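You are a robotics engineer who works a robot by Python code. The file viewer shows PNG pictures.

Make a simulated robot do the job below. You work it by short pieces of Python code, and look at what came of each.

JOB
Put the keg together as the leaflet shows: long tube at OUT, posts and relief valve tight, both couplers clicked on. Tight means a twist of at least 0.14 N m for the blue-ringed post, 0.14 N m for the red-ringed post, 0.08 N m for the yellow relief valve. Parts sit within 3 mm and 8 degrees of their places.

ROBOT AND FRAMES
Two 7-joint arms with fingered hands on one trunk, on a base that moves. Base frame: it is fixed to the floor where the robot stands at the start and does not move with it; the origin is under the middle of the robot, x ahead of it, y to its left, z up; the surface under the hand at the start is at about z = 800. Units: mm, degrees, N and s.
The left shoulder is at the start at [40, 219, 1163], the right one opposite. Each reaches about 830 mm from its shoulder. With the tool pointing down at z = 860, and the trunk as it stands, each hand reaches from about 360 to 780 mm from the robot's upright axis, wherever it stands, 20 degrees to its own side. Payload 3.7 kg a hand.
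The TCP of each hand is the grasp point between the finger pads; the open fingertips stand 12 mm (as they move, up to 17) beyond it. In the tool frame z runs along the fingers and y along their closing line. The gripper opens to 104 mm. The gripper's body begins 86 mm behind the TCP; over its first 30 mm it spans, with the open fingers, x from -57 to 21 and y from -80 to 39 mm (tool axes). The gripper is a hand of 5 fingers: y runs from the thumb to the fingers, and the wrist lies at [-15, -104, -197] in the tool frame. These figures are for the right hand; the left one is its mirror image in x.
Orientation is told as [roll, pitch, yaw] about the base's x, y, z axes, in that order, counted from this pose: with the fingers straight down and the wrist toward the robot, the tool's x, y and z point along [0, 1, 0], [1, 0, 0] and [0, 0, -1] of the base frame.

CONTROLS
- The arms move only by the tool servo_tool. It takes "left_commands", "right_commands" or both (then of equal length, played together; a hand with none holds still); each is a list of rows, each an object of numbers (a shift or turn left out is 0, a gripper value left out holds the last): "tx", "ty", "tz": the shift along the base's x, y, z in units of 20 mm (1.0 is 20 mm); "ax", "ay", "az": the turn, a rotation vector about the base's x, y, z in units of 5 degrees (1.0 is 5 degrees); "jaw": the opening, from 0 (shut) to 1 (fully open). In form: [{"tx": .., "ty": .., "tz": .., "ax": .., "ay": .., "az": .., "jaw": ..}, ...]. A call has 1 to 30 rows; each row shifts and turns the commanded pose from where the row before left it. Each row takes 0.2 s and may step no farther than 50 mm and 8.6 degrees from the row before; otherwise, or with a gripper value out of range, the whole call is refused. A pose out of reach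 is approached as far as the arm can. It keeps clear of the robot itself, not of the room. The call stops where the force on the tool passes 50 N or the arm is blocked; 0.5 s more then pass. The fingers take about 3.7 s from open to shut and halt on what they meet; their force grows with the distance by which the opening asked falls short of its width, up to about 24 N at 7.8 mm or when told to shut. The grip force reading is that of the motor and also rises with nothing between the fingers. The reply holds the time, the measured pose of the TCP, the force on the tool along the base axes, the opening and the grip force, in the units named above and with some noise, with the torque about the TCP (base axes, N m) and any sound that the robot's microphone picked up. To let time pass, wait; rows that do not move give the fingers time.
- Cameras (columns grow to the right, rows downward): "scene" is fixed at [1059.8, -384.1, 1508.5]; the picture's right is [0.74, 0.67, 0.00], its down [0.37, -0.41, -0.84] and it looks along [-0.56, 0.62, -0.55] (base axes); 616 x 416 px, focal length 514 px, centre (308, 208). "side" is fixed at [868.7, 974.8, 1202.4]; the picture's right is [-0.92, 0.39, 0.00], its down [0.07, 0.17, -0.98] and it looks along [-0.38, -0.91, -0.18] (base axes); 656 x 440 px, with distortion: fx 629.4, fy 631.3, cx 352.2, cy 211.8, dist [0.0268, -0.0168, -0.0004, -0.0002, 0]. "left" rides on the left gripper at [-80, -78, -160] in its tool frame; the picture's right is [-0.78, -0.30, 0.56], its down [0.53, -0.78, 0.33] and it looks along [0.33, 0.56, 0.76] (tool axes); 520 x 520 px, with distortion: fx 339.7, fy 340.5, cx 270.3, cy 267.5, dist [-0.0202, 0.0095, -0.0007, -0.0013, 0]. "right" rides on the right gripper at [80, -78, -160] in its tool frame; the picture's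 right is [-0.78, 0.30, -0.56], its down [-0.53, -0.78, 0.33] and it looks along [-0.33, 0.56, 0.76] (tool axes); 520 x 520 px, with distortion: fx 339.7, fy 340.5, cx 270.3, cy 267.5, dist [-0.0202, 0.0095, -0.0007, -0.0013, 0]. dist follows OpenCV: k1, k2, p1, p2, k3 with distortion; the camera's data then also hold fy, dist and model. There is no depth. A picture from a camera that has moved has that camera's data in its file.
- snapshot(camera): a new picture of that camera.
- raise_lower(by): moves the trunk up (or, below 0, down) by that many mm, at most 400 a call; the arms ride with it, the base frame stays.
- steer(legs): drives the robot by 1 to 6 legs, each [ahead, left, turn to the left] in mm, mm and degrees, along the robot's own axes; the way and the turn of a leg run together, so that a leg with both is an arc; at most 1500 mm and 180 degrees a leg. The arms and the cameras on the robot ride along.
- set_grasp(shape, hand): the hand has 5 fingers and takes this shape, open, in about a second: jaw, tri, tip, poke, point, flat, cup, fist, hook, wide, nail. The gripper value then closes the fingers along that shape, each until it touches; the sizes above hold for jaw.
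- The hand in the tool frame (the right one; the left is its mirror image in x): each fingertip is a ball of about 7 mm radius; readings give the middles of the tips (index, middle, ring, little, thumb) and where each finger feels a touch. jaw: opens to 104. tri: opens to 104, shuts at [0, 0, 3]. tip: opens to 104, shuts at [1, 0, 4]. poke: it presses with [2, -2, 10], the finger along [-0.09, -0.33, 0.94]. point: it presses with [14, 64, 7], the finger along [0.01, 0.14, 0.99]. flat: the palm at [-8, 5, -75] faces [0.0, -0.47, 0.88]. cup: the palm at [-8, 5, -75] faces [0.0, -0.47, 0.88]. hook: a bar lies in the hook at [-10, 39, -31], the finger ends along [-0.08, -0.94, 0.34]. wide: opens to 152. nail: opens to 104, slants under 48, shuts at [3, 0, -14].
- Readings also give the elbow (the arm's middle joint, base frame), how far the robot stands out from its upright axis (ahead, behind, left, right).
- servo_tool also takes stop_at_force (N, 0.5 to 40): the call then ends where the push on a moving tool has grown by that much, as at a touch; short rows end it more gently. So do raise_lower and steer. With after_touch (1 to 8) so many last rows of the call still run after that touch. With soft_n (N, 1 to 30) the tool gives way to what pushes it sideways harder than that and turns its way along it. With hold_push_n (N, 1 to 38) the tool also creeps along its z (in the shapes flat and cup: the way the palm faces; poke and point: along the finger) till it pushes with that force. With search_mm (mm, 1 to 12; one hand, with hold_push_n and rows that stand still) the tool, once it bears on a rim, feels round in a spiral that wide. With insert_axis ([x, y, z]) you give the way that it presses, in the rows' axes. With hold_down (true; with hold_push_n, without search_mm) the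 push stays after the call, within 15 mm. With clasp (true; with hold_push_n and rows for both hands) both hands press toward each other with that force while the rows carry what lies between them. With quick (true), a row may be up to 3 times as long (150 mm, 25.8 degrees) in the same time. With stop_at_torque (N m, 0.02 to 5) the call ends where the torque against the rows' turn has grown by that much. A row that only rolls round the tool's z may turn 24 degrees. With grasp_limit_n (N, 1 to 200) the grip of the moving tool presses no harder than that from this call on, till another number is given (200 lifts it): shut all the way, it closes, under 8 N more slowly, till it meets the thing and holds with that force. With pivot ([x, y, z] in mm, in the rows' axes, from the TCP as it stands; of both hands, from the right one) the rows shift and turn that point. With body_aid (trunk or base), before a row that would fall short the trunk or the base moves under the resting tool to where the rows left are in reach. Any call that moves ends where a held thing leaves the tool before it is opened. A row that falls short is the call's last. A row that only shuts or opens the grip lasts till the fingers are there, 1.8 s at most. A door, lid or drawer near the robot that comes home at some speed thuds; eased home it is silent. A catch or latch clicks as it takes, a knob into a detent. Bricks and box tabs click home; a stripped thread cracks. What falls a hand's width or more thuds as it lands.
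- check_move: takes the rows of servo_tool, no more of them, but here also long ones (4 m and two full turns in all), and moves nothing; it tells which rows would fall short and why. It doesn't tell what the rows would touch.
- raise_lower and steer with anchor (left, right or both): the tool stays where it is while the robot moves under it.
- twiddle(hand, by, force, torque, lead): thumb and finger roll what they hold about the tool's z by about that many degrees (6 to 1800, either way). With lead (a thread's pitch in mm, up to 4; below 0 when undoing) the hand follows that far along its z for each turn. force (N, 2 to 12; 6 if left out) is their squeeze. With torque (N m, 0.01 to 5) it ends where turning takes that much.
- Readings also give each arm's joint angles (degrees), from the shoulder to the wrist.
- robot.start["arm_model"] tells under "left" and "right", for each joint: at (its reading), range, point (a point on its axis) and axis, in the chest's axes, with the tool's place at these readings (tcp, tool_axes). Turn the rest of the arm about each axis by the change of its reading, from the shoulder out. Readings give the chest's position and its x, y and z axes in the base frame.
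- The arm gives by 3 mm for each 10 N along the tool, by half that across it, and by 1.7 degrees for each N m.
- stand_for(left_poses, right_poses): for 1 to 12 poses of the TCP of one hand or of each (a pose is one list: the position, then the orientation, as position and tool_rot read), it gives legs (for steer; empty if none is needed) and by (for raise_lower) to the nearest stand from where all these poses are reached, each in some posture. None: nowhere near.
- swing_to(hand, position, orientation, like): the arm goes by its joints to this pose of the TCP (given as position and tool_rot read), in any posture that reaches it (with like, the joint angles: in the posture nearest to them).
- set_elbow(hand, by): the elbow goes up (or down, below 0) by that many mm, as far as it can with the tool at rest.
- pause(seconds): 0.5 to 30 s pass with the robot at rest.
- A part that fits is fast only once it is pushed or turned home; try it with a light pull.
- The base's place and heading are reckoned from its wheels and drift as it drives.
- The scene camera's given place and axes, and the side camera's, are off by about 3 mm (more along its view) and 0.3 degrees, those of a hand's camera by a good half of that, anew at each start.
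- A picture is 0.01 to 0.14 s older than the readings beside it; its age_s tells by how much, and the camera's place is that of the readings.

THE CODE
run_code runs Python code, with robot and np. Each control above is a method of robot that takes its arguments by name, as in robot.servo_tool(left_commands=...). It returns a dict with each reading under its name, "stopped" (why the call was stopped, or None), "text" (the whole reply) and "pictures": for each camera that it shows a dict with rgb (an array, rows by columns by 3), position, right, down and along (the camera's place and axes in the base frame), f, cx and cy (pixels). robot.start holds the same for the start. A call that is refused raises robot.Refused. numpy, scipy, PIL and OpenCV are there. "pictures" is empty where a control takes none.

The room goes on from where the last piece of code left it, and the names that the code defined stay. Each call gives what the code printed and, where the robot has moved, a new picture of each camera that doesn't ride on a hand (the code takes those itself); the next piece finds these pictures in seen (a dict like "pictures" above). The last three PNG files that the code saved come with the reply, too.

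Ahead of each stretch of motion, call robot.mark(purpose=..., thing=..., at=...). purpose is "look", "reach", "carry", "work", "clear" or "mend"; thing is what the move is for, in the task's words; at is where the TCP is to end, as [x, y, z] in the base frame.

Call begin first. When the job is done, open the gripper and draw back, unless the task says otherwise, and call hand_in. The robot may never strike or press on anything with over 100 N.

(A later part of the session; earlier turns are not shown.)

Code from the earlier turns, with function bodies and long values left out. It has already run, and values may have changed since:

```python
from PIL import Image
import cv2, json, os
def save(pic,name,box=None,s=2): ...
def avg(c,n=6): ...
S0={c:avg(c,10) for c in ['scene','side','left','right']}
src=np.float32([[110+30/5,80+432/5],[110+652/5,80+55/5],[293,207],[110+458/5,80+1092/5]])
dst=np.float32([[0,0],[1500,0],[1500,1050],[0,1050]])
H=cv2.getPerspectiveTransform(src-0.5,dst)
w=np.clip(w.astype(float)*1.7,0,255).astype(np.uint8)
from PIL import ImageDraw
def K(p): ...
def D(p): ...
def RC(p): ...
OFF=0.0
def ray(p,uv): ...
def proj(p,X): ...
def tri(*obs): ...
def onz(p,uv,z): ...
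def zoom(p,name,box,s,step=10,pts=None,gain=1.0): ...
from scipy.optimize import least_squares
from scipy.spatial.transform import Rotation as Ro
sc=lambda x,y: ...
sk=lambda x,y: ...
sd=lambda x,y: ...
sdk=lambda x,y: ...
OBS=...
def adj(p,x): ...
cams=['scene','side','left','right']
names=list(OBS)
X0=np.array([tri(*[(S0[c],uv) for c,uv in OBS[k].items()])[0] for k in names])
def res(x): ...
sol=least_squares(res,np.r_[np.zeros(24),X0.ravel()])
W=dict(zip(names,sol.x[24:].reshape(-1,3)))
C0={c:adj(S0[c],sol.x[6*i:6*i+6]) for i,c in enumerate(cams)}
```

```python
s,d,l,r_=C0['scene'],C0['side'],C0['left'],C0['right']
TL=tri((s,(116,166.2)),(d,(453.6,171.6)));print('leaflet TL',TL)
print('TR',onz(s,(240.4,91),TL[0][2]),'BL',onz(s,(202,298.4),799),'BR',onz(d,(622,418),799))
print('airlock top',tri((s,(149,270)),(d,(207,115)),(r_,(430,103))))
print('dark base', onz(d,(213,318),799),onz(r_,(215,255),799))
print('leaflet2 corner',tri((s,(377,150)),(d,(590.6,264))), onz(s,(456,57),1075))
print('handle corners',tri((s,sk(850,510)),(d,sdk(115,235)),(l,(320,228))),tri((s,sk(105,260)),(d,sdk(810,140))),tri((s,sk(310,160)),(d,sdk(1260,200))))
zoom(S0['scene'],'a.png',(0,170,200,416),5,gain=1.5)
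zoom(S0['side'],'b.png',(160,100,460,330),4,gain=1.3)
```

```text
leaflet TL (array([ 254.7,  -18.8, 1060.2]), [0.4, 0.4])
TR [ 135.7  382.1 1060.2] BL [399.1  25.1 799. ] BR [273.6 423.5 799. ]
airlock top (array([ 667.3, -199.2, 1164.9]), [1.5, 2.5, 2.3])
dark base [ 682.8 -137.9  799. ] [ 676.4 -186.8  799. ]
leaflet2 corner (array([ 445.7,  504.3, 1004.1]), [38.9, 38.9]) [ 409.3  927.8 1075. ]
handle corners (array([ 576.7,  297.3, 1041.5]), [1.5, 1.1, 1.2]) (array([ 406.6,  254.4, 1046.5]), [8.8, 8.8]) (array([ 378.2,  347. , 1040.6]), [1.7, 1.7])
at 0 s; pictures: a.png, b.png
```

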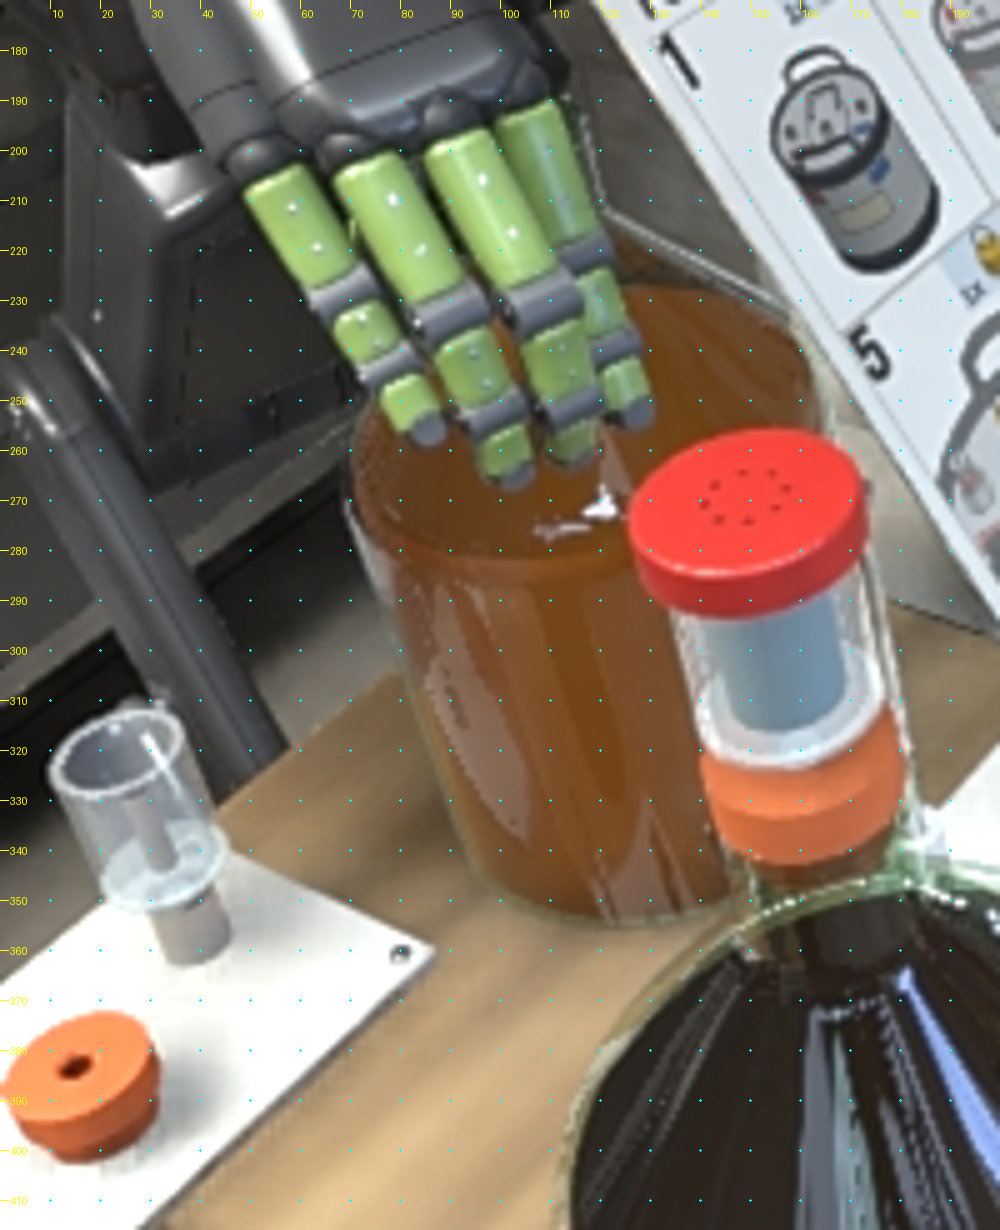

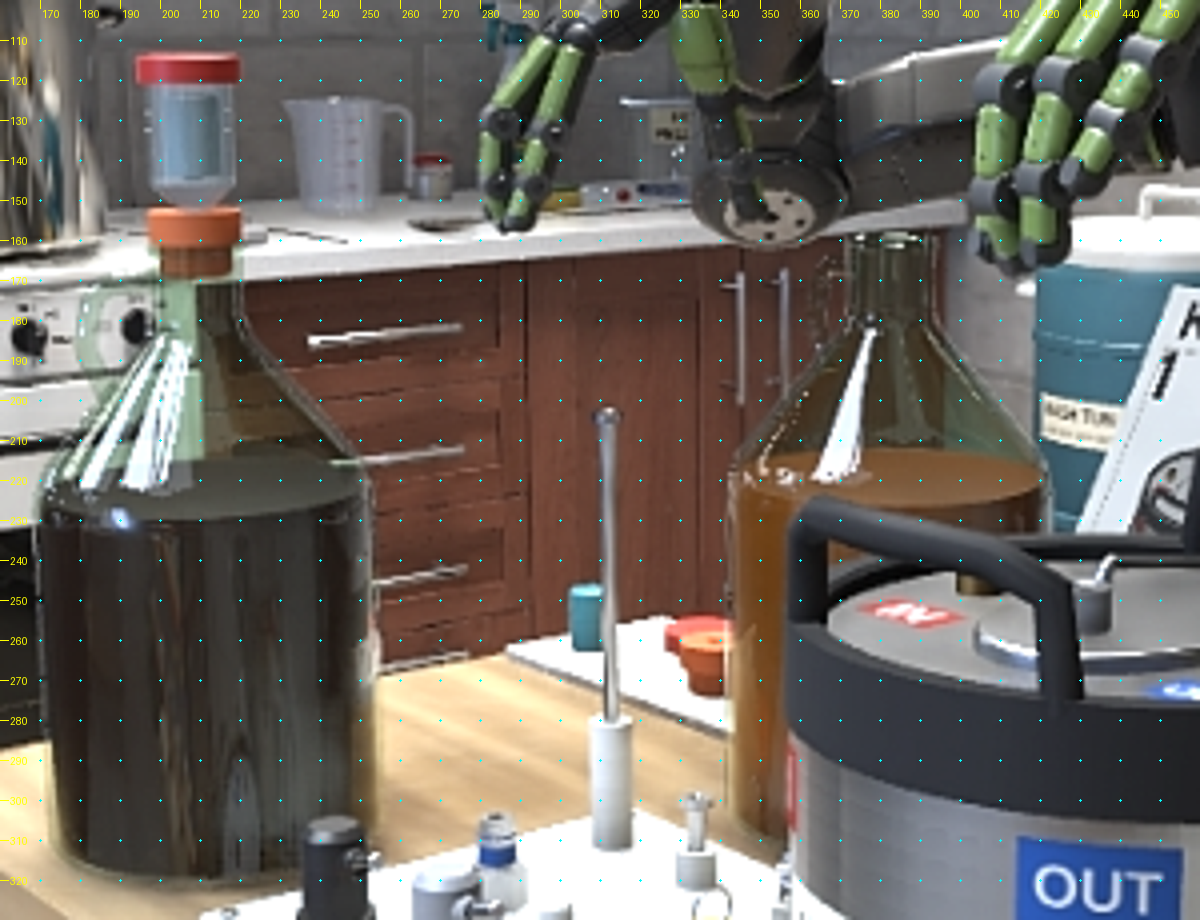

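```python
print('amber top',tri((d,(383,159)),(r_,(10,508))), onz(s,(118,255),975),onz(d,(382,219),975))
print('pop', onz(s,sc(473,215),803), onz(s,sc(348,360),803),onz(s,sc(469,130),833),onz(s,sc(341,277),833))
AM=robot.start['arm_model']
def st(): return robot.snapshot(camera='side')
R0=np.array([[0,1,0],[1,0,0],[0,0,-1.]]).T  # columns = tool axes
def Rt(rpy): return Ro.from_euler('xyz',rpy,degrees=True).as_matrix()@R0
def rpy_of(R): return Ro.from_matrix(R@R0.T).as_euler('xyz',degrees=True)
def fk(h,q,chest=(2.9,0.5,1162.1),cax=np.eye(3)):
    m=AM[h]; R=np.eye(3); t=np.zeros(3); pts=[];axs=[]
    for i in range(7):
        p=np.array(m['point'][i]);a=np.array(m['axis'][i])
        pts.append(R@p+t);axs.append(R@a)
        Ri=cv2.Rodrigues(a/np.linalg.norm(a)*np.radians(q[i]-m['at'][i]))[0]
        t=t+R@(p-Ri@p);R=R@Ri
    C=np.array(cax).T
    return C@(R@np.array(m['tcp'])+t)+chest, C@R@np.array(m['tool_axes']).T, np.array(pts)@C.T+chest, np.array(axs)@C.T
r=st(); print(r['text'])
def row(dp,rv=(0,0,0),jaw=None):
    o=dict(tx=dp[0]/20,ty=dp[1]/20,tz=dp[2]/20,ax=rv[0]/5,ay=rv[1]/5,az=rv[2]/5)
    o={k:float(v) for k,v in o.items()}
    if jaw is not None:o['jaw']=float(jaw)
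    return o
def chk(h,poses,cur=None):
    cur=cur or robot.start
    p=np.array(cur[h+'_position']);R=Rt(cur[h+'_tool_rot']);rows=[]
    for ps in poses:
        p2=np.array(ps[:3],float);R2=Rt(ps[3:6])
        rows.append(row(p2-p,np.degrees(Ro.from_matrix(R2@R.T).as_rotvec())));p,R=p2,R2
    return robot.check_move(**{h+'_commands':rows})
x=chk('left',[[458,391,1220,0,0,0]]);print(x)
print(chk('left',[[458,391,1220,0,0,-45]])['text'])
print(chk('left',[[520,100,1130,0,0,-45],[488,-26,840,0,0,-45],[651,-22,840,0,0,-45],[506,-89,1000,0,0,-45]])['text'])
print(chk('right',[[496,256,1100,0,0,45],[458,391,1100,0,0,60],[458,391,1220,0,0,60]])['text'])
```

```text
amber top (array([ 359.3,  -99. , 1079.9]), [1.0, 1.0]) [ 378.1 -106.6  975. ] [383.2 -53.2 975. ]
pop [452.5  98.  803. ] [470.5  36.3 803. ] [451.4 100.2 833. ] [470.4  37.3 833. ]
taken
{'stopped': None, 'text': 'every row is in reach\nleft fingertips at the last pose, as now bent (base frame): [[515.0, 384.0, 1218.0], [516.0, 401.0, 1217.0], [517.0, 418.0, 1221.0], [514.0, 433.0, 1240.0], [398.0, 390.0, 1219.0]]', 'every row is in reach': '', 'left fingertips at the last pose, as now bent (base frame)': [[515.0, 384.0, 1218.0], [516.0, 401.0, 1217.0], [517.0, 418.0, 1221.0], [514.0, 433.0, 1240.0], [398.0, 390.0, 1219.0]], 'pictures': {}}
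every row is in reach
left fingertips at the last pose, as now bent (base frame): [[494.0, 344.0, 1218.0], [506.0, 356.0, 1217.0], [519.0, 367.0, 1221.0], [528.0, 380.0, 1240.0], [415.0, 431.0, 1219.0]]
every row is in reach
left fingertips at the last pose, as now bent (base frame): [[542.0, -136.0, 998.0], [554.0, -124.0, 997.0], [567.0, -113.0, 1001.0], [576.0, -100.0, 1020.0], [463.0, -49.0, 999.0]]
right hand would fall short: row 2, 3 (row 2: the arm would meet the robot's body; short by 120.0 mm and 13.0 degrees; no clear posture reaches the last pose from here; it does with the base 141.0 mm ahead and 141.0 to the left; with body_aid the robot looks for a place from which the rows are in reach)
right fingertips at the last pose, as now bent (base frame): [[480.0, 444.0, 1218.0], [496.0, 436.0, 1217.0], [510.0, 427.0, 1221.0], [522.0, 418.0, 1240.0], [427.0, 339.0, 1219.0]]
at 0 s; pictures: scene, side
```

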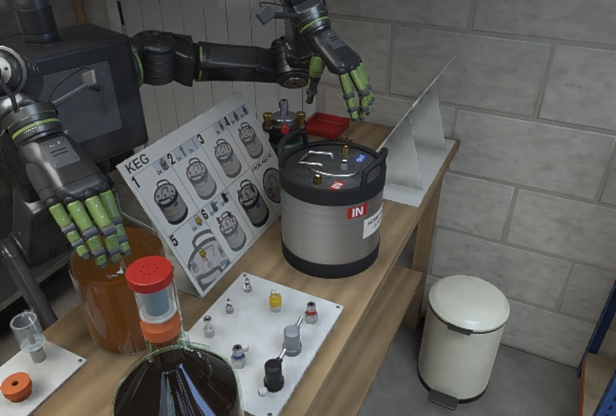

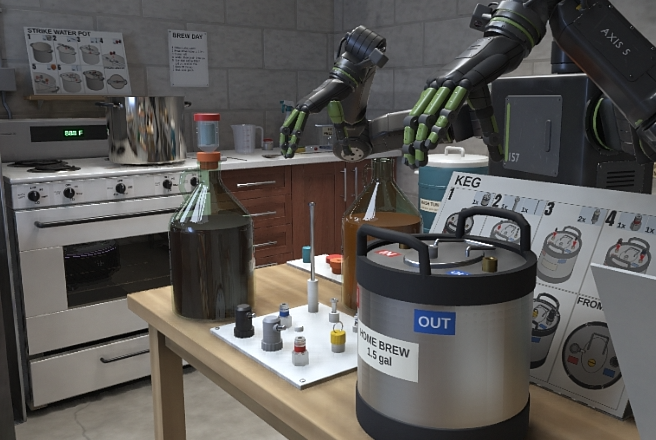

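```python
from scipy.spatial import cKDTree
print(onz(s,(456,57),1060),onz(d,(590.6,264),1060),onz(s,(377,150),1060),onz(s,(417,207),799),onz(s,(455,143),799))
def cyl(c,prof):
    pts=[]
    for (z0,r0),(z1,r1) in zip(prof[:-1],prof[1:]):
        n=int(np.hypot(z1-z0,r1-r0)/5)+2
        for t in np.linspace(0,1,n):
            r=r0+(r1-r0)*t;z=z0+(z1-z0)*t
            a=np.linspace(0,2*np.pi,int(r*1.3)+3); pts+=list(np.c_[c[0]+r*np.cos(a),c[1]+r*np.sin(a),z+0*a])
    return np.array(pts)
def quad(a,b,c,d_):
    a,b,c,d_=map(np.array,(a,b,c,d_));u,v=np.meshgrid(np.linspace(0,1,80),np.linspace(0,1,60));u=u.ravel()[:,None];v=v.ravel()[:,None]
    return (a*(1-u)+b*u)*(1-v)+(d_*(1-u)+c*u)*v
KC=(W['IN']+W['OUT'])/2
hd=[]
for a0 in (15.6,195.6):
    for a in np.radians(np.linspace(a0-32,a0+32,40)):
        for rr in (97,103,109):
            for z in (1015,1030,1045,1052): hd.append([KC[0]+rr*np.cos(a),KC[1]+rr*np.sin(a),z])
OB={'leaf':quad((254.7,-18.8,1060),(135.7,382.1,1060),(274,423,799),(399,25,799)),
'amber':cyl((360,-100),[(800,78),(985,78),(1045,22),(1082,22),(1082,0)]),
'dark':cyl((667,-199),[(800,79),(985,79),(1045,25),(1166,25),(1166,0)]),
'keg':cyl(KC,[(800,110),(1010,110),(1010,100),(1002,100),(1002,0)]),'handles':np.array(hd),
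'long':cyl((506,-89),[(800,9),(863,9),(863,4),(1004,4),(1007,7)])}
TR={k:cKDTree(v) for k,v in OB.items()}
def seg(a,b,r0,r1,n=12): return [(np.array(a)*(1-t)+np.array(b)*t,r0+(r1-r0)*t) for t in np.linspace(0,1,n)]
def hand_sph(p,R,h='left'):
    m=np.array([-1,1,1]) if h=='left' else np.ones(3)
    T=lambda v:p+R@(np.array(v)*m)
    return {'cam':[(T([80,-78,-160]),28)]+seg(T([80,-78,-160]),T([-15,-85,-170]),14,14,5),
      'palm':seg(T([-15,-104,-197]),T([-17,-45,-120]),38,38,6)+seg(T([5,10,-85]),T([-42,10,-85]),20,20,4)+seg(T([-17,-45,-120]),T([-17,0,-90]),38,35,4),
      'fing':seg(T([5,35,-45]),T([-45,35,-50]),11,11,5)+[(T([0,-45,-55]),15)]}
def clear(h,q,chest,skip=(),cax=np.eye(3)):
    p,R,pts,ax=fk(h,q,chest,cax)
    S=hand_sph(p,R,h);S['fore']=seg(pts[3],pts[5],48,38);S['upper']=seg(pts[1],pts[3],52,50)
    out=[]
    for n,sp in S.items():
        c=np.array([a for a,b in sp]);r=np.array([b for a,b in sp])
        for k,t in TR.items():
            if k in skip: continue
            out.append((round(float((t.query(c)[0]-r).min())),n,k))
    return sorted(out)
def ik(h,p,R,q0,chest,ez=None,w=0.02):
    rg=np.array(AM[h]['range']);q0=np.clip(q0,rg[:,0]+.1,rg[:,1]-.1)
    def f(q):
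        a,B,pts,_=fk(h,q,chest)
        r=list(a-p)+list(np.degrees(cv2.Rodrigues(B@R.T)[0].ravel())*3)+list(w*(q-q0))
        if ez is not None:r.append(0.1*(pts[3][2]-ez))
        return r
    s_=least_squares(f,q0,bounds=(rg[:,0],rg[:,1]),max_nfev=40);return s_.x,np.linalg.norm(s_.fun[:6])
q0=np.array(robot.start['left_joint angles'])
for dz in (0,70):
  ch=np.array([2.9,.5,1162+dz])
  for n,p,yaws in [('short',(488,-26,838),(-45,-60,-75)),('pop1',(452,99,828),(0,-15,-30)),('black',(651,-22,842),(-30,-45)),('OUT',(458,391,1220),(-45,))]:
    for y in yaws:
        q,e=ik('left',np.array(p),Rt((0,0,y)),q0,ch)
        print(dz,n,y,round(e,1),q.round(),fk('left',q,ch)[2][3].round(),clear('left',q,ch)[:3])
```

```text
[ 386.7  973.3 1060. ] [ 488.5  575.8 1060. ] [ 563.7  351.  1060. ] [534.  593.3 799. ] [424.6 981.2 799. ]
0 short -45 0.0 [ 49.  19. -61.  97.  41. -70.  18.] [279. 305. 971.] [(-49, 'upper', 'leaf'), (-21, 'cam', 'amber'), (9, 'fore', 'leaf')]
0 short -60 0.0 [ 50.  19. -58.  92.  53. -68.  -3.] [281. 305. 974.] [(-49, 'upper', 'leaf'), (1, 'cam', 'amber'), (12, 'fore', 'leaf')]
0 short -75 0.0 [ 50.  17. -55.  86.  64. -70. -24.] [285. 294. 975.] [(-49, 'upper', 'leaf'), (9, 'fore', 'keg'), (12, 'fore', 'handles')]
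0 pop1 0 0.0 [ 39.  32. -59. 117.  18. -90.  63.] [226. 372. 955.] [(-46, 'upper', 'leaf'), (-26, 'fore', 'leaf'), (14, 'cam', 'amber')]
0 pop1 -15 0.0 [ 38.  36. -56. 117.  25. -80.  48.] [215. 390. 960.] [(-47, 'upper', 'leaf'), (-28, 'fore', 'leaf'), (35, 'cam', 'leaf')]
0 pop1 -30 0.0 [ 38.  38. -54. 115.  36. -71.  30.] [209. 404. 967.] [(-46, 'upper', 'leaf'), (-26, 'fore', 'leaf'), (27, 'fore', 'keg')]
0 black -30 0.0 [ 63.   2. -56.  50.  43. -58.  10.] [ 329.  213. 1029.] [(-19, 'upper', 'leaf'), (18, 'cam', 'long'), (22, 'fore', 'handles')]
0 black -45 0.0 [ 64.   0. -52.  43.  54. -58. -15.] [ 331.  206. 1036.] [(-15, 'upper', 'leaf'), (22, 'fore', 'handles'), (23, 'fore', 'keg')]
0 OUT -45 0.0 [  88.   55.  -28.   76.   89. -115.  -22.] [ 229.  474. 1175.] [(58, 'upper', 'leaf'), (126, 'fore', 'leaf'), (173, 'upper', 'handles')]
70 short -45 0.0 [ 43.  18. -63.  90.  37. -61.  15.] [ 258.  300. 1016.] [(-21, 'cam', 'amber'), (-16, 'upper', 'leaf'), (13, 'fore', 'leaf')]
70 short -60 0.0 [ 46.  19. -63.  85.  52. -57.  -6.] [ 268.  303. 1027.] [(-6, 'upper', 'leaf'), (1, 'cam', 'amber'), (16, 'fing', 'long')]
70 short -75 0.1 [ 47.  17. -61.  79.  65. -60. -29.] [ 275.  293. 1031.] [(-3, 'upper', 'leaf'), (15, 'fore', 'handles'), (16, 'fing', 'long')]
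70 pop1 0 0.0 [ 32.  31. -61. 109.  11. -80.  63.] [ 200.  367. 1001.] [(-45, 'upper', 'leaf'), (-27, 'fore', 'leaf'), (14, 'cam', 'amber')]
70 pop1 -15 0.0 [ 31.  34. -58. 110.  18. -70.  47.] [ 191.  383. 1006.] [(-42, 'upper', 'leaf'), (-27, 'fore', 'leaf'), (35, 'cam', 'leaf')]
70 pop1 -30 0.0 [ 32.  37. -56. 108.  30. -62.  29.] [ 189.  396. 1015.] [(-36, 'upper', 'leaf'), (-22, 'fore', 'leaf'), (32, 'cam', 'leaf')]
70 black -30 0.0 [ 59.  -2. -57.  39.  43. -48.   5.] [ 318.  192. 1081.] [(18, 'cam', 'long'), (29, 'upper', 'leaf'), (44, 'fore', 'handles')]
70 black -45 0.1 [ 61.  -5. -49.  29.  56. -48. -26.] [ 323.  177. 1093.] [(37, 'upper', 'leaf'), (39, 'cam', 'long'), (51, 'fore', 'handles')]
70 OUT -45 0.0 [  69.   58.  -17.   86.   89. -110.  -23.] [ 209.  485. 1190.] [(95, 'upper', 'leaf'), (133, 'fore', 'leaf'), (200, 'upper', 'handles')]
at 0 s; pictures: none, as the robot has not moved
```

```python
ch=np.array([2.9,.5,1162+70])
for n,p,yaws in [('short',(488,-26,836),(-60,-70,-80,-90)),('long',(506,-89,1000),(-30,-45,-75)),('pop1',(452,99,825),(0,-15,-30)),('pop2',(470,37,825),(-30,-45,-60)),
                 ('red',(601,123,815),(-15,-30,-45)),('blue',(578,-34,815),(-30,-45,-60)),('valve',(531,100,828),(-15,-30)),('gray',(624,50,842),(-15,-30,-45)),('black',(651,-22,842),(-15,-30,-45)),
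                 ('IN',(496,256,1025),(-15,-45,-75)),('OUT',(458,391,1025),(-15,-45,-75)),('OUTh',(458,391,1220),(-30,-45,-75)),('REL',(501,332,1032),(-15,-45,-75))]:
    for y in yaws:
      for ez in (1130,1200):
        q,e=ik('left',np.array(p),Rt((0,0,y)),q0,ch,ez)
        print(n,y,round(e,1),q.round().astype(int),fk('left',q,ch)[2][3].round(),clear('left',q,ch,skip=() if n=='short' else ('long',))[:3])
```

```text
les'), (31, 'cam', 'leaf'), (33, 'fore', 'keg')]
pop2 -30 0.0 [  69   30 -104  100   31  -49   65] [ 304.  363. 1128.] [(1, 'cam', 'amber'), (12, 'fore', 'handles'), (31, 'cam', 'leaf')]
pop2 -30 0.0 [  85   24 -126  100   29  -40   86] [ 335.  332. 1197.] [(1, 'cam', 'amber'), (31, 'cam', 'leaf'), (31, 'fore', 'handles')]
pop2 -45 0.0 [  69   32 -102   97   44  -39   41] [ 298.  373. 1128.] [(1, 'fore', 'handles'), (27, 'fore', 'keg'), (30, 'cam', 'amber')]
pop2 -45 0.0 [  85   26 -125   97   37  -27   64] [ 330.  344. 1197.] [(16, 'fore', 'handles'), (30, 'cam', 'amber'), (34, 'cam', 'leaf')]
pop2 -60 0.0 [  68   33 -100   92   65  -33    8] [ 298.  374. 1128.] [(-12, 'fore', 'handles'), (16, 'fore', 'keg'), (44, 'cam', 'leaf')]
pop2 -60 0.0 [  85   27 -125   92   65  -18   25] [ 329.  347. 1198.] [(5, 'fore', 'handles'), (29, 'fore', 'keg'), (44, 'cam', 'leaf')]
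red -15 0.0 [ 69  28 -98  72  46 -40  52] [ 310.  351. 1128.] [(-29, 'fore', 'handles'), (-12, 'fore', 'keg'), (14, 'palm', 'keg')]
red -15 0.0 [  85   22 -129   72   51  -26   73] [ 339.  322. 1196.] [(1, 'fore', 'keg'), (7, 'fore', 'handles'), (14, 'palm', 'keg')]
red -30 0.0 [ 69  29 -97  69  64 -32  23] [ 307.  356. 1128.] [(-21, 'fore', 'handles'), (-21, 'fore', 'keg'), (-6, 'palm', 'keg')]
red -30 0.0 [  85   23 -130   69   74  -16   38] [ 337.  328. 1196.] [(-15, 'fore', 'keg'), (-6, 'palm', 'keg'), (8, 'fore', 'handles')]
red -45 0.0 [ 69  28 -96  62  90 -31 -15] [ 309.  352. 1128.] [(-26, 'fore', 'keg'), (-16, 'palm', 'keg'), (-11, 'fore', 'handles')]
red -45 0.2 [  84   22 -130   62  130  -16  -30] [ 337.  325. 1192.] [(-20, 'fore', 'keg'), (-16, 'palm', 'keg'), (13, 'fore', 'handles')]
blue -30 0.0 [  71    9 -104   64   52  -37   47] [ 339.  251. 1128.] [(10, 'cam', 'amber'), (26, 'fore', 'handles'), (39, 'upper', 'handles')]
blue -30 0.0 [  86    2 -133   64   62  -23   66] [ 356.  213. 1196.] [(10, 'cam', 'amber'), (66, 'fing', 'dark'), (76, 'fore', 'amber')]
blue -45 0.0 [  71   10 -103   60   72  -31   15] [ 338.  255. 1128.] [(18, 'cam', 'amber'), (19, 'fore', 'handles'), (39, 'upper', 'handles')]
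blue -45 0.1 [  86    2 -135   60   97  -14   20] [ 356.  217. 1195.] [(18, 'cam', 'amber'), (63, 'fing', 'dark'), (72, 'fore', 'handles')]
blue -60 0.1 [  71    8 -102   52   99  -32  -24] [ 339.  246. 1127.] [(19, 'fore', 'handles'), (38, 'cam', 'amber'), (40, 'upper', 'handles')]
blue -60 0.2 [  84    1 -136   52  152  -18  -46] [ 355.  211. 1188.] [(38, 'cam', 'amber'), (63, 'fing', 'dark'), (69, 'fore', 'handles')]
valve -15 0.0 [ 68  34 -99  92  34 -50  67] [ 295.  378. 1128.] [(-15, 'fore', 'handles'), (13, 'fore', 'keg'), (39, 'palm', 'keg')]
valve -15 0.0 [  85   28 -124   92   36  -41   86] [ 326.  354. 1197.] [(3, 'fore', 'handles'), (26, 'fore', 'keg'), (39, 'palm', 'keg')]
valve -30 0.0 [ 67  36 -97  90  45 -40  44] [ 288.  389. 1128.] [(-29, 'fore', 'handles'), (0, 'fore', 'keg'), (15, 'palm', 'keg')]
valve -30 0.0 [  85   31 -123   90   43  -29   65] [ 320.  366. 1197.] [(-9, 'fore', 'handles'), (8, 'fore', 'keg'), (15, 'palm', 'keg')]
gray -15 0.0 [ 70  17 -94  64  48 -45  50] [ 332.  292. 1128.] [(6, 'fore', 'handles'), (36, 'fore', 'keg'), (36, 'upper', 'handles')]
gray -15 0.0 [  85   12 -124   64   62  -31   66] [ 353.  267. 1197.] [(53, 'fore', 'handles'), (63, 'fore', 'keg'), (87, 'cam', 'amber')]
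gray -30 0.0 [ 70  18 -93  61  63 -38  24] [ 330.  299. 1128.] [(1, 'fore', 'handles'), (28, 'fore', 'keg'), (36, 'upper', 'handles')]
gray -30 0.0 [  85   13 -125   61   82  -22   34] [ 351.  275. 1197.] [(47, 'fore', 'handles'), (50, 'fore', 'keg'), (74, 'palm', 'keg')]
gray -45 0.0 [ 70  17 -91  54  85 -37 -10] [ 331.  294. 1128.] [(1, 'fore', 'handles'), (23, 'fore', 'keg'), (36, 'upper', 'handles')]
gray -45 0.1 [  85   12 -127   54  123  -21  -18] [ 352.  271. 1193.] [(43, 'fore', 'keg'), (47, 'fore', 'handles'), (64, 'palm', 'keg')]
black -15 0.0 [ 71   0 -94  42  55 -43  43] [ 340.  200. 1128.] [(53, 'fore', 'handles'), (57, 'upper', 'handles'), (59, 'cam', 'dark')]
black -15 0.1 [  85   -7 -139   42   92  -26   52] [ 351.  166. 1193.] [(59, 'cam', 'dark'), (71, 'palm', 'dark'), (74, 'fing', 'dark')]
black -30 0.0 [ 71   1 -93  39  71 -37  15] [ 340.  206. 1127.] [(46, 'fore', 'handles'), (54, 'upper', 'handles'), (63, 'upper', 'leaf')]
black -30 0.2 [  85   -6 -141   39  122  -20   12] [ 352.  174. 1190.] [(66, 'fing', 'dark'), (69, 'palm', 'dark'), (85, 'cam', 'amber')]
black -45 0.1 [ 70  -1 -88  29  92 -38 -21] [ 338.  191. 1126.] [(51, 'fore', 'handles'), (59, 'fing', 'dark'), (60, 'upper', 'handles')]
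black -45 0.7 [  82   -7 -146   30  164  -26  -38] [ 349.  167. 1176.] [(59, 'fing', 'dark'), (68, 'palm', 'dark'), (89, 'cam', 'amber')]
IN -15 0.0 [ 50  58 -42 114  58 -77  29] [ 189.  480. 1130.] [(26, 'fing', 'handles'), (49, 'fing', 'keg'), (52, 'upper', 'leaf')]
IN -15 0.0 [ 74  65 -73 114  64 -64  36] [ 187.  499. 1199.] [(26, 'fing', 'handles'), (49, 'fing', 'keg'), (59, 'palm', 'handles')]
IN -45 0.0 [ 51  57 -39 103  80 -73 -11] [ 191.  479. 1130.] [(33, 'fing', 'handles'), (49, 'fing', 'keg'), (51, 'palm', 'handles')]
IN -45 0.0 [ 74  65 -72 103  90 -58 -10] [ 187.  499. 1198.] [(33, 'fing', 'handles'), (49, 'fing', 'keg'), (51, 'palm', 'handles')]
IN -75 0.0 [ 56  51 -40  88  96 -85 -47] [ 222.  458. 1129.] [(49, 'fing', 'keg'), (54, 'upper', 'leaf'), (56, 'palm', 'handles')]
IN -75 0.0 [ 77  59 -73  89 111 -70 -50] [ 217.  481. 1198.] [(49, 'fing', 'keg'), (56, 'palm', 'handles'), (59, 'fing', 'handles')]
OUT -15 0.0 [ 18  69  -5 109  71 -73   6] [  95.  515. 1130.] [(39, 'fing', 'handles'), (53, 'fing', 'keg'), (67, 'palm', 'handles')]
OUT -15 0.0 [ 37  82 -34 109  79 -58  10] [  86.  532. 1200.] [(39, 'fing', 'handles'), (53, 'fing', 'keg'), (67, 'palm', 'handles')]
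OUT -45 0.0 [ 28  67 -12  96  91 -78 -33] [ 118.  509. 1130.] [(25, 'fing', 'handles'), (55, 'fing', 'keg'), (57, 'palm', 'handles')]
OUT -45 0.0 [ 52  79 -49  96 104 -64 -35] [ 107.  528. 1199.] [(25, 'fing', 'handles'), (55, 'fing', 'keg'), (57, 'palm', 'handles')]
OUT -75 0.0 [ 44  61 -23  81  99 -96 -64] [ 167.  492. 1130.] [(36, 'fing', 'handles'), (51, 'palm', 'handles'), (53, 'upper', 'leaf')]
OUT -75 0.0 [ 68  71 -63  81 117 -81 -69] [ 153.  514. 1198.] [(36, 'fing', 'handles'), (51, 'palm', 'handles'), (55, 'fing', 'keg')]
OUTh -30 0.6 [  64   52   -5   93   75 -115  -10] [ 225.  469. 1164.] [(80, 'upper', 'leaf'), (114, 'fore', 'leaf'), (168, 'upper', 'handles')]
OUTh -30 0.0 [  70   64  -23   93   87 -102   -7] [ 183.  501. 1200.] [(102, 'upper', 'leaf'), (142, 'fore', 'leaf'), (209, 'fing', 'handles')]
OUTh -45 0.8 [  67   53   -9   86   83 -115  -23] [ 226.  471. 1176.] [(88, 'upper', 'leaf'), (124, 'fore', 'leaf'), (175, 'upper', 'handles')]
OUTh -45 0.0 [  71   61  -22   86   92 -106  -23] [ 198.  493. 1200.] [(102, 'upper', 'leaf'), (141, 'fore', 'leaf'), (209, 'fing', 'handles')]
OUTh -75 1.8 [  81   57  -34   70  103 -115  -51] [ 223.  479. 1223.] [(116, 'upper', 'leaf'), (160, 'fore', 'leaf'), (208, 'upper', 'handles')]
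OUTh -75 0.5 [  82   57  -35   70  104 -115  -52] [ 223.  479. 1225.] [(118, 'upper', 'leaf'), (162, 'fore', 'leaf'), (210, 'upper', 'handles')]
REL -15 0.0 [ 42  63 -29 107  65 -75  15] [ 157.  496. 1130.] [(23, 'fing', 'handles'), (53, 'palm', 'handles'), (55, 'upper', 'leaf')]
REL -15 0.0 [ 68  72 -64 107  73 -61  21] [ 149.  516. 1199.] [(23, 'fing', 'handles'), (53, 'palm', 'handles'), (63, 'fing', 'keg')]
REL -45 0.0 [ 46  60 -29  95  86 -77 -25] [ 171.  489. 1130.] [(22, 'fing', 'handles'), (51, 'palm', 'handles'), (53, 'upper', 'leaf')]
REL -45 0.0 [ 70  70 -65  95  99 -62 -25] [ 161.  511. 1198.] [(22, 'fing', 'handles'), (51, 'palm', 'handles'), (63, 'fing', 'keg')]
REL -75 0.0 [ 54  53 -32  78  95 -94 -58] [ 214.  464. 1130.] [(25, 'fing', 'handles'), (51, 'palm', 'handles'), (53, 'upper', 'leaf')]
REL -75 0.0 [ 75  62 -68  78 114 -78 -62] [ 202.  491. 1198.] [(25, 'fing', 'handles'), (51, 'palm', 'handles'), (64, 'fing', 'keg')]
at 0 s; pictures: none, as the robot has not moved
```

```python
CAND=[('short',(488,-26,836),(-60,-70,-80,-90)),('long',(506,-89,1000),(-30,-45,-75)),('pop1',(452,99,825),(0,-15,-30)),('pop2',(470,37,825),(-35,-45,-60)),
                 ('red',(601,123,815),(30,15,0)),('blue',(578,-34,815),(-15,-45,-60)),('valve',(531,100,828),(15,0,-15)),('gray',(624,50,842),(0,-15,-30)),('black',(651,-22,842),(0,-15,-30)),
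                 ('IN',(496,256,1025),(15,-15,-45,-75)),('OUT',(458,391,1025),(15,-15,-45,-75)),('OUTh',(458,391,1220),(0,-30,-45)),('REL',(501,332,1032),(-15,-45,-75))]
for by in (-200,):
  ch=np.array([2.9,by,1162+70])
  for n,p,yaws in CAND:
    for y in yaws:
        out=[]
        for ez in (1150,1220):
            q,e=ik('left',np.array(p),Rt((0,0,y)),q0,ch,ez)
            out.append(clear('left',q,ch,skip=() if n=='short' else ('long',))[:2])
        print(n,y,round(e,1),q.round().astype(int),fk('left',q,ch)[2][3].round(),' | '.join(' '.join(f'{a}{b}/{c}' for a,b,c in o) for o in out))
print(onz(s,(78,305),799),onz(s,(42,332),799))
```

```text
short -60 0.1 [  88   44 -127   91  114  -17  -35] [ 279.  228. 1215.] 0cam/amber 16fing/long | 0cam/amber 16fing/long
short -70 0.1 [  88   43 -127   86  134  -24  -62] [ 285.  221. 1214.] 15fing/long 18cam/amber | 15fing/long 18cam/amber
short -80 0.1 [  88   40 -128   81  144  -31  -79] [ 293.  210. 1213.] 15fing/long 27palm/long | 15fing/long 27palm/long
short -90 0.1 [  88   37 -129   75  151  -40  -91] [ 303.  196. 1213.] 13fing/long 24palm/long | 13fing/long 24palm/long
long -30 0.0 [ 87  45 -93 109  62 -56  42] [ 277.  230. 1219.] 53cam/amber 58fing/amber | 53cam/amber 58fing/amber
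long -45 0.0 [ 86  46 -92 105  76 -50  18] [ 273.  234. 1218.] 51cam/amber 59upper/leaf | 51cam/amber 65fing/amber
long -75 0.0 [ 86  43 -92  92 107 -54 -34] [ 285.  221. 1218.] 60upper/leaf 70cam/amber | 70cam/amber 78fing/dark
pop1 0 0.1 [  89   60 -132  110   20  -40   94] [ 210.  287. 1216.] 14cam/amber 18fore/leaf | 14cam/amber 43cam/leaf
pop1 -15 0.1 [  88   63 -131  106   25  -26   75] [ 197.  295. 1215.] 17fore/leaf 34cam/leaf | 34cam/leaf 36cam/amber
pop1 -30 0.0 [  88   64 -130  102   50  -15   38] [ 193.  297. 1216.] 19fore/leaf 31cam/leaf | 31cam/leaf 43palm/keg
pop2 -35 0.0 [  89   54 -131  101   44  -16   47] [ 239.  266. 1216.] 10cam/amber 31cam/leaf | 10cam/amber 31cam/leaf
pop2 -45 0.1 [  89   54 -131   97   80  -12    4] [ 240.  265. 1217.] 30cam/amber 34cam/leaf | 30cam/amber 34cam/leaf
pop2 -60 0.1 [  88   52 -129   90  129  -19  -56] [ 246.  260. 1213.] 37fore/handles 43fore/keg | 40fore/handles 44cam/leaf
red 30 0.0 [  89   33 -138   72   52  -40  105] [ 314.  179. 1216.] 55fore/handles 59upper/leaf | 65palm/keg 74fing/keg
red 15 0.1 [  89   37 -137   73   49  -30   93] [ 303.  197. 1215.] 40fore/handles 45fore/keg | 56fore/keg 62palm/keg
red 0 0.1 [  89   39 -138   71   55  -17   73] [ 296.  207. 1215.] 24fore/handles 25fore/keg | 33fore/keg 39palm/keg
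blue -15 0.1 [  89   28 -135   80   42  -24   83] [ 328.  153. 1216.] 16cam/amber 50fore/amber | 16cam/amber 50fore/amber
blue -45 0.2 [  88   29 -135   70  139  -12  -39] [ 325.  158. 1209.] 18cam/amber 61upper/leaf | 18cam/amber 63fing/dark
blue -60 0.3 [  86   27 -134   61  164  -25  -76] [ 329.  148. 1199.] 38cam/amber 61upper/leaf | 38cam/amber 62fing/dark
valve 15 0.0 [  89   47 -130   95   34  -44  100] [ 266.  242. 1217.] 49cam/amber 50upper/leaf | 49cam/amber 58palm/keg
valve 0 0.0 [  89   51 -130   93   35  -32   85] [ 253.  254. 1216.] 46cam/amber 47upper/leaf | 46cam/amber 55fore/handles
valve -15 0.0 [  89   53 -130   89   46  -20   60] [ 245.  261. 1216.] 32fore/handles 37fore/keg | 36fore/handles 39fore/keg
gray 0 0.0 [  89   33 -130   71   58  -27   71] [ 315.  178. 1216.] 61upper/leaf 67fore/handles | 94cam/amber 100fore/handles
gray -15 0.0 [  89   34 -131   68   81  -17   36] [ 312.  183. 1216.] 56fore/handles 60upper/leaf | 82fore/keg 87cam/amber
gray -30 0.2 [  88   34 -132   61  132  -17  -26] [ 313.  181. 1212.] 48fore/handles 54fore/keg | 67fore/keg 74palm/keg
black 0 0.0 [  89   20 -134   63   66  -28   73] [ 344.  111. 1216.] 31cam/dark 64upper/leaf | 31cam/dark 73palm/dark
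black -15 0.1 [  89   21 -136   60   87  -17   41] [ 341.  119. 1215.] 59cam/dark 63upper/leaf | 59cam/dark 71palm/dark
black -30 0.2 [  88   21 -137   54  137  -16  -21] [ 341.  119. 1210.] 63upper/leaf 66fing/dark | 66fing/dark 69palm/dark
IN 15 0.0 [ 72  80 -72 102  64 -62  41] [ 110.  328. 1217.] 35fing/handles 48upper/leaf | 35fing/handles 51fing/keg
IN -15 0.0 [ 71  81 -70  92  91 -54  -6] [ 107.  329. 1217.] 26fing/handles 48upper/leaf | 26fing/handles 49fing/keg
IN -45 0.0 [ 78  75 -76  75 114 -66 -51] [ 140.  320. 1217.] 33fing/handles 40upper/leaf | 33fing/handles 49fing/keg
IN -75 0.0 [ 83  64 -79  55 122 -88 -84] [ 198.  294. 1216.] 49fing/keg 49upper/leaf | 49fing/keg 56palm/handles
OUT 15 0.2 [ 25  89 -26  85  81 -53  13] [  63.  335. 1227.] 35fing/handles 52fing/keg | 36fing/handles 52fing/keg
OUT -15 0.0 [ 56  85 -54  70 107 -60 -36] [  85.  333. 1218.] 39fing/handles 53fing/keg | 39fing/handles 53fing/keg
OUT -45 0.1 [ 77  74 -72  45 119 -82 -76] [ 148.  317. 1216.] 25fing/handles 42upper/leaf | 25fing/handles 55fing/keg
OUT -75 9.2 [  84   52  -35    8   72 -108 -116] [ 245.  262. 1227.] 43fing/handles 56fing/keg | 43fing/handles 56fing/keg
OUTh 0 0.0 [ 74  70 -22  67  69 -99 -15] [ 156.  314. 1220.] 86upper/leaf 92fore/leaf | 110upper/leaf 112fore/leaf
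OUTh -30 0.5 [  86   56   -6   44   54 -115  -54] [ 219.  281. 1239.] 125upper/leaf 135fore/leaf | 128upper/leaf 138fore/leaf
OUTh -45 2.6 [ 100   56  -24   27   61 -115  -72] [ 220.  276. 1282.] 153upper/leaf 173fore/leaf | 157upper/leaf 180fore/leaf
REL -15 0.0 [ 72  80 -69  75 100 -58 -24] [ 114.  327. 1217.] 23fing/handles 44upper/leaf | 23fing/handles 53palm/handles
REL -45 0.0 [ 80  70 -74  54 117 -76 -66] [ 164.  311. 1216.] 22fing/handles 42upper/leaf | 22fing/handles 51palm/handles
REL -75 1.2 [  83   46  -28   11   68 -108 -108] [ 269.  239. 1223.] 26fing/handles 53palm/handles | 25fing/handles 52palm/handles
[ 235.4 -149.3  799. ] [ 253.1 -227.8  799. ]
at 0 s; pictures: none, as the robot has not moved
```

```python
LOG=[]
def show(r,keys=('stopped','time_s','left_position','left_tool_rot','left_ft_force','left_ft_torque','left_finger_gap','left_grasp_force','left_fingertips','left_joint angles','left_elbow','chest position')):
    global S
    S=r;LOG.append(r)
    print('\n'.join(l for l in r['text'].split('\n') if not l.startswith(('right_','trunk travel','stands out','chest axes','robot x','left_shape'))))
robot.mark(purpose='reach',thing='long tube',at=[467,148,1200])
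r=robot.raise_lower(by=68)
r=robot.steer(legs=[[0,-180,0]]); S=r; print(r['text'])
V=[avg('left',8)]
save(V[-1],'l.png',s=2)
```

```text
time_s: 3.6
left_position: [466.1, 149.3, 1197.8]
left_tool_rot: [0.0, 0.1, 0.2]
left_ft_force: [-0.5, 0.3, -0.7]
left_ft_torque: [-0.05, 0.02, -0.01]
left_finger_gap: 103.3
left_grasp_force: 0.0
left_shape: jaw
left_fingertips: [[-6.1, 58.1, 3.7], [11.2, 59.5, 4.8], [28.4, 59.9, 0.0], [42.9, 56.9, -18.8], [0.5, -59.2, 1.9]]
left_joint angles: [70.4, 58.1, -28.5, 110.5, 67.8, -106.9, 33.8]
left_elbow: [211.2, 306.6, 1186.8]
right_position: [465.5, -341.7, 1164.3]
right_tool_rot: [0.0, 0.0, 0.1]
right_ft_force: [-0.5, -0.3, 0.3]
right_ft_torque: [0.01, 0.02, 0.01]
right_finger_gap: 103.7
right_grasp_force: 0.0
right_shape: jaw
right_fingertips: [[5.5, 57.4, 2.8], [-11.1, 59.2, 3.4], [-27.2, 59.5, 0.0], [-43.0, 57.3, -18.7], [0.1, -59.8, 1.2]]
right_joint angles: [74.5, 36.2, -41.8, 118.5, 56.7, -115.4, 56.7]
right_elbow: [298.8, -571.6, 1172.8]
trunk travel left (down, up): [-467.0, 5.0]
robot x, y, heading: [0.7, -180.0, 0.1]
stands out: [544.0, 292.0, 562.0, 472.0]
chest position: [3.7, -178.4, 1228.4]
chest axes: [[1.0, 0.0035, -0.0025], [-0.0035, 1.0, 0.0003], [0.0025, -0.0003, 1.0]]
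at 4 s; pictures: scene, side, l.png
```

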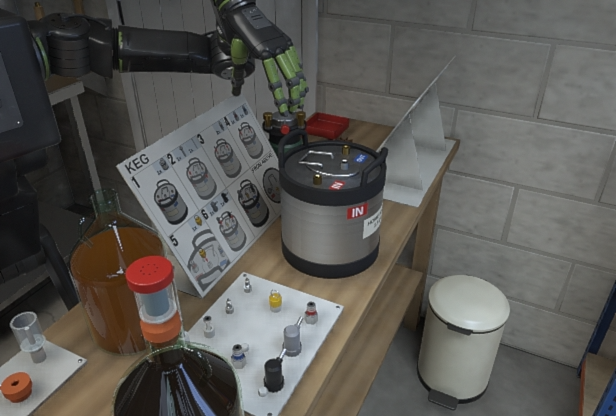

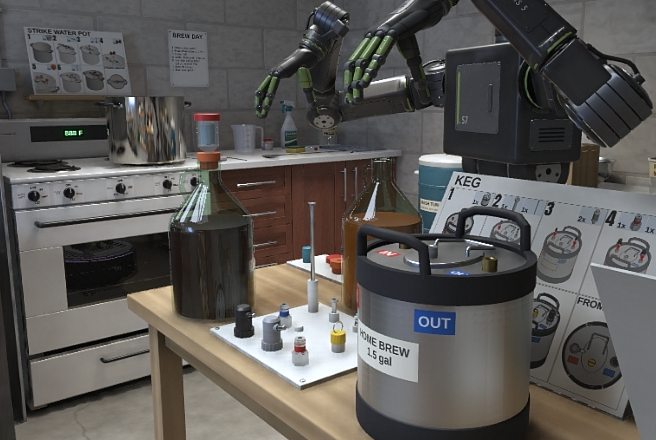

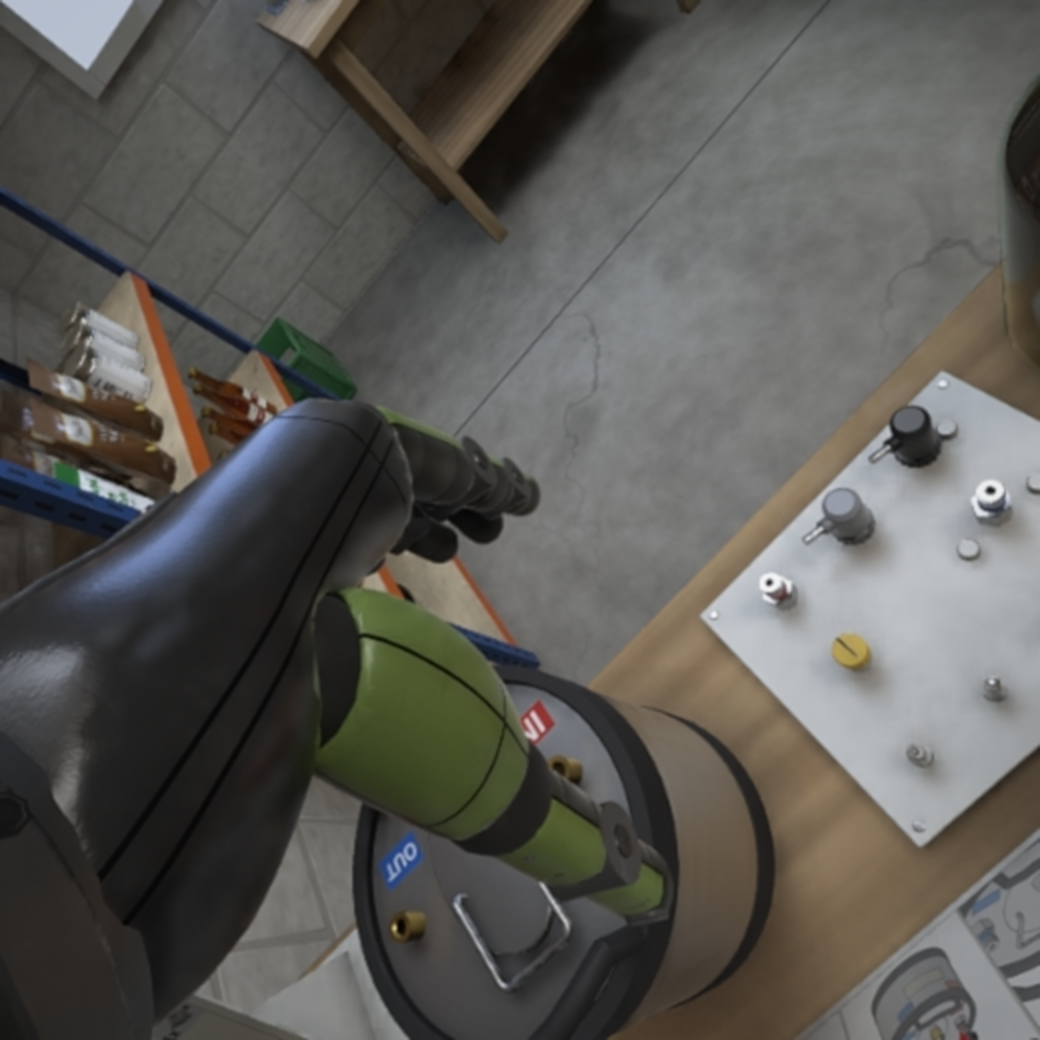

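```python
CAMP=np.array([-80,-78,-160.])
# camera axes in tool frame, from the start data
p0=robot.start
Rl=Rt(p0['left_tool_rot'])
print('cam axes in tool',(RC(S0['left'])@Rl).round(4), Rl.T@(S0['left']['position']-p0['left_position']))
CMD={'p':np.array(S['left_position'],float),'R':Rt(S['left_tool_rot'])}
def chaikin(P,cut):
    out=[P[0]]
    for a,b,c in zip(P[:-2],P[1:-1],P[2:]):
        la=np.linalg.norm((a-b));lc=np.linalg.norm((c-b))
        u=b+(a-b)*min(.5,cut/max(la,1e-6));v=b+(c-b)*min(.5,cut/max(lc,1e-6))
        for t in np.linspace(0,1,8): out.append((1-t)**2*u+2*t*(1-t)*b+t*t*v)
    out.append(P[-1]);return np.array(out)
def plan(wps,step=35,cut=40,start=None):
    # wps: [x,y,z,roll,pitch,yaw] or [x,y,z,yaw]
    Wt=np.array([1,1,1,5,5,5.])
    P=[np.r_[CMD['p'],rpy_of(CMD['R'])] if start is None else np.array(start,float)]
    for w in wps:
        w=list(w)
        if len(w)==3:w=w+list(P[-1][3:])
        if len(w)==4:w=w[:3]+[0,0,w[3]]
        P.append(np.array(w,float))
    Q=chaikin(np.array(P)*Wt,cut); L=np.r_[0,np.cumsum(np.linalg.norm(np.diff(Q,axis=0),axis=1))]
    n=max(1,int(np.ceil(L[-1]/step)))
    w=np.ones(n) if n<2 else np.r_[.4,np.ones(n-1),.4] if n<4 else np.r_[.35,.7,np.ones(n-2),.7,.3]
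    s_=np.r_[0,np.cumsum(w)]/w.sum()*L[-1]
    return np.array([np.interp(s_,L,Q[:,i]) for i in range(6)]).T/Wt
def rows_of(T,jaw=None):
    return [row(b[:3]-a[:3],np.degrees(Ro.from_matrix(Rt(b[3:])@Rt(a[3:]).T).as_rotvec()),jaw) for a,b in zip(T[:-1],T[1:])]
def sim(T,skip=('long',),ez=None,every=1):
    q=np.array(S['left_joint angles'],float);ch=np.array(S['chest position']);worst=[]
    for t in T[::every]:
        q,e=ik('left',t[:3],Rt(t[3:]),q,ch,ez);c=clear('left',q,ch,skip)
        worst.append((c[0],t.round().tolist(),round(e,1)))
    print('worst',min(worst),'end',c[:3],'elbow',fk('left',q,ch)[2][3].round())
def sync():
    CMD['p']=np.array(S['left_position'],float);CMD['R']=Rt(S['left_tool_rot'])
def go(wps,jaw=None,step=35,cut=40,quiet=False,**kw):
    global S
    T=plan(wps,step,cut);rows=rows_of(T,jaw)
    assert len(rows)<=30,len(rows)
    c=robot.check_move(left_commands=rows)['text']
    assert c.startswith('every row'),c
    r=robot.servo_tool(left_commands=rows,**kw)
    if quiet and not r['stopped']: S=r;LOG.append(r)
    else: show(r)
    if r['stopped']: print('STOPPED',r['stopped']); sync()
    else: CMD['p']=T[-1][:3].copy();CMD['R']=Rt(T[-1][3:])
    return r
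robot.mark(purpose='reach',thing='long tube',at=[506,-89,998])
r=robot.set_grasp(shape='tri',hand='left');show(r)
wp=[(500,-70,1130,-15),(506,-89,1045,-15)]
sim(plan(wp))
go(wp,jaw=0.33)
V.append(avg('left',8));save(V[-1],'l.png',s=2)
```

```text
cam axes in tool [[-0.7746 -0.296   0.5589]
 [ 0.5359 -0.7764  0.3316]
 [ 0.3357  0.5563  0.76  ]] [ -81.67959232  -77.0798337  -160.12340065]
time_s: 4.5
left_position: [466.8, 151.7, 1197.4]
left_tool_rot: [-0.1, 0.1, 0.2]
left_ft_force: [0.0, 0.5, -0.3]
left_ft_torque: [0.0, -0.02, 0.06]
left_finger_gap: 102.1
left_grasp_force: 0.1
left_fingertips: [[-8.6, 58.5, 3.3], [8.2, 60.1, 4.3], [24.8, -7.5, -51.7], [35.4, -9.7, -57.1], [0.5, -59.2, 1.9]]
left_joint angles: [70.4, 58.1, -28.4, 110.5, 67.8, -106.9, 33.8]
left_elbow: [208.7, 307.1, 1188.9]
chest position: [4.0, -177.0, 1229.4]
worst ((34, 'upper', 'leaf'), [506.0, -89.0, 1045.0, 0.0, 0.0, -15.0], np.float64(0.0)) end [(34, 'upper', 'leaf'), (62, 'fore', 'leaf'), (70, 'fing', 'amber')] elbow [ 296.  188. 1109.]
time_s: 8.1
left_position: [504.2, -89.2, 1046.1]
left_tool_rot: [-0.3, 0.0, -14.8]
left_ft_force: [0.0, 0.4, -0.5]
left_ft_torque: [-0.01, -0.01, 0.0]
left_finger_gap: 34.9
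left_grasp_force: 0.0
left_fingertips: [[-9.9, 24.2, 3.9], [8.8, 24.8, 3.8], [24.4, -6.9, -54.7], [37.5, -8.3, -62.2], [0.5, -24.6, 2.7]]
left_joint angles: [66.1, 32.8, -57.3, 111.9, 47.5, -90.9, 48.8]
left_elbow: [295.4, 201.8, 1127.4]
left joints allow a turn about the tool's z of: [190.0, -150.0]
chest position: [3.0, -177.8, 1228.7]
at 8 s; pictures: scene, side, l.png
```

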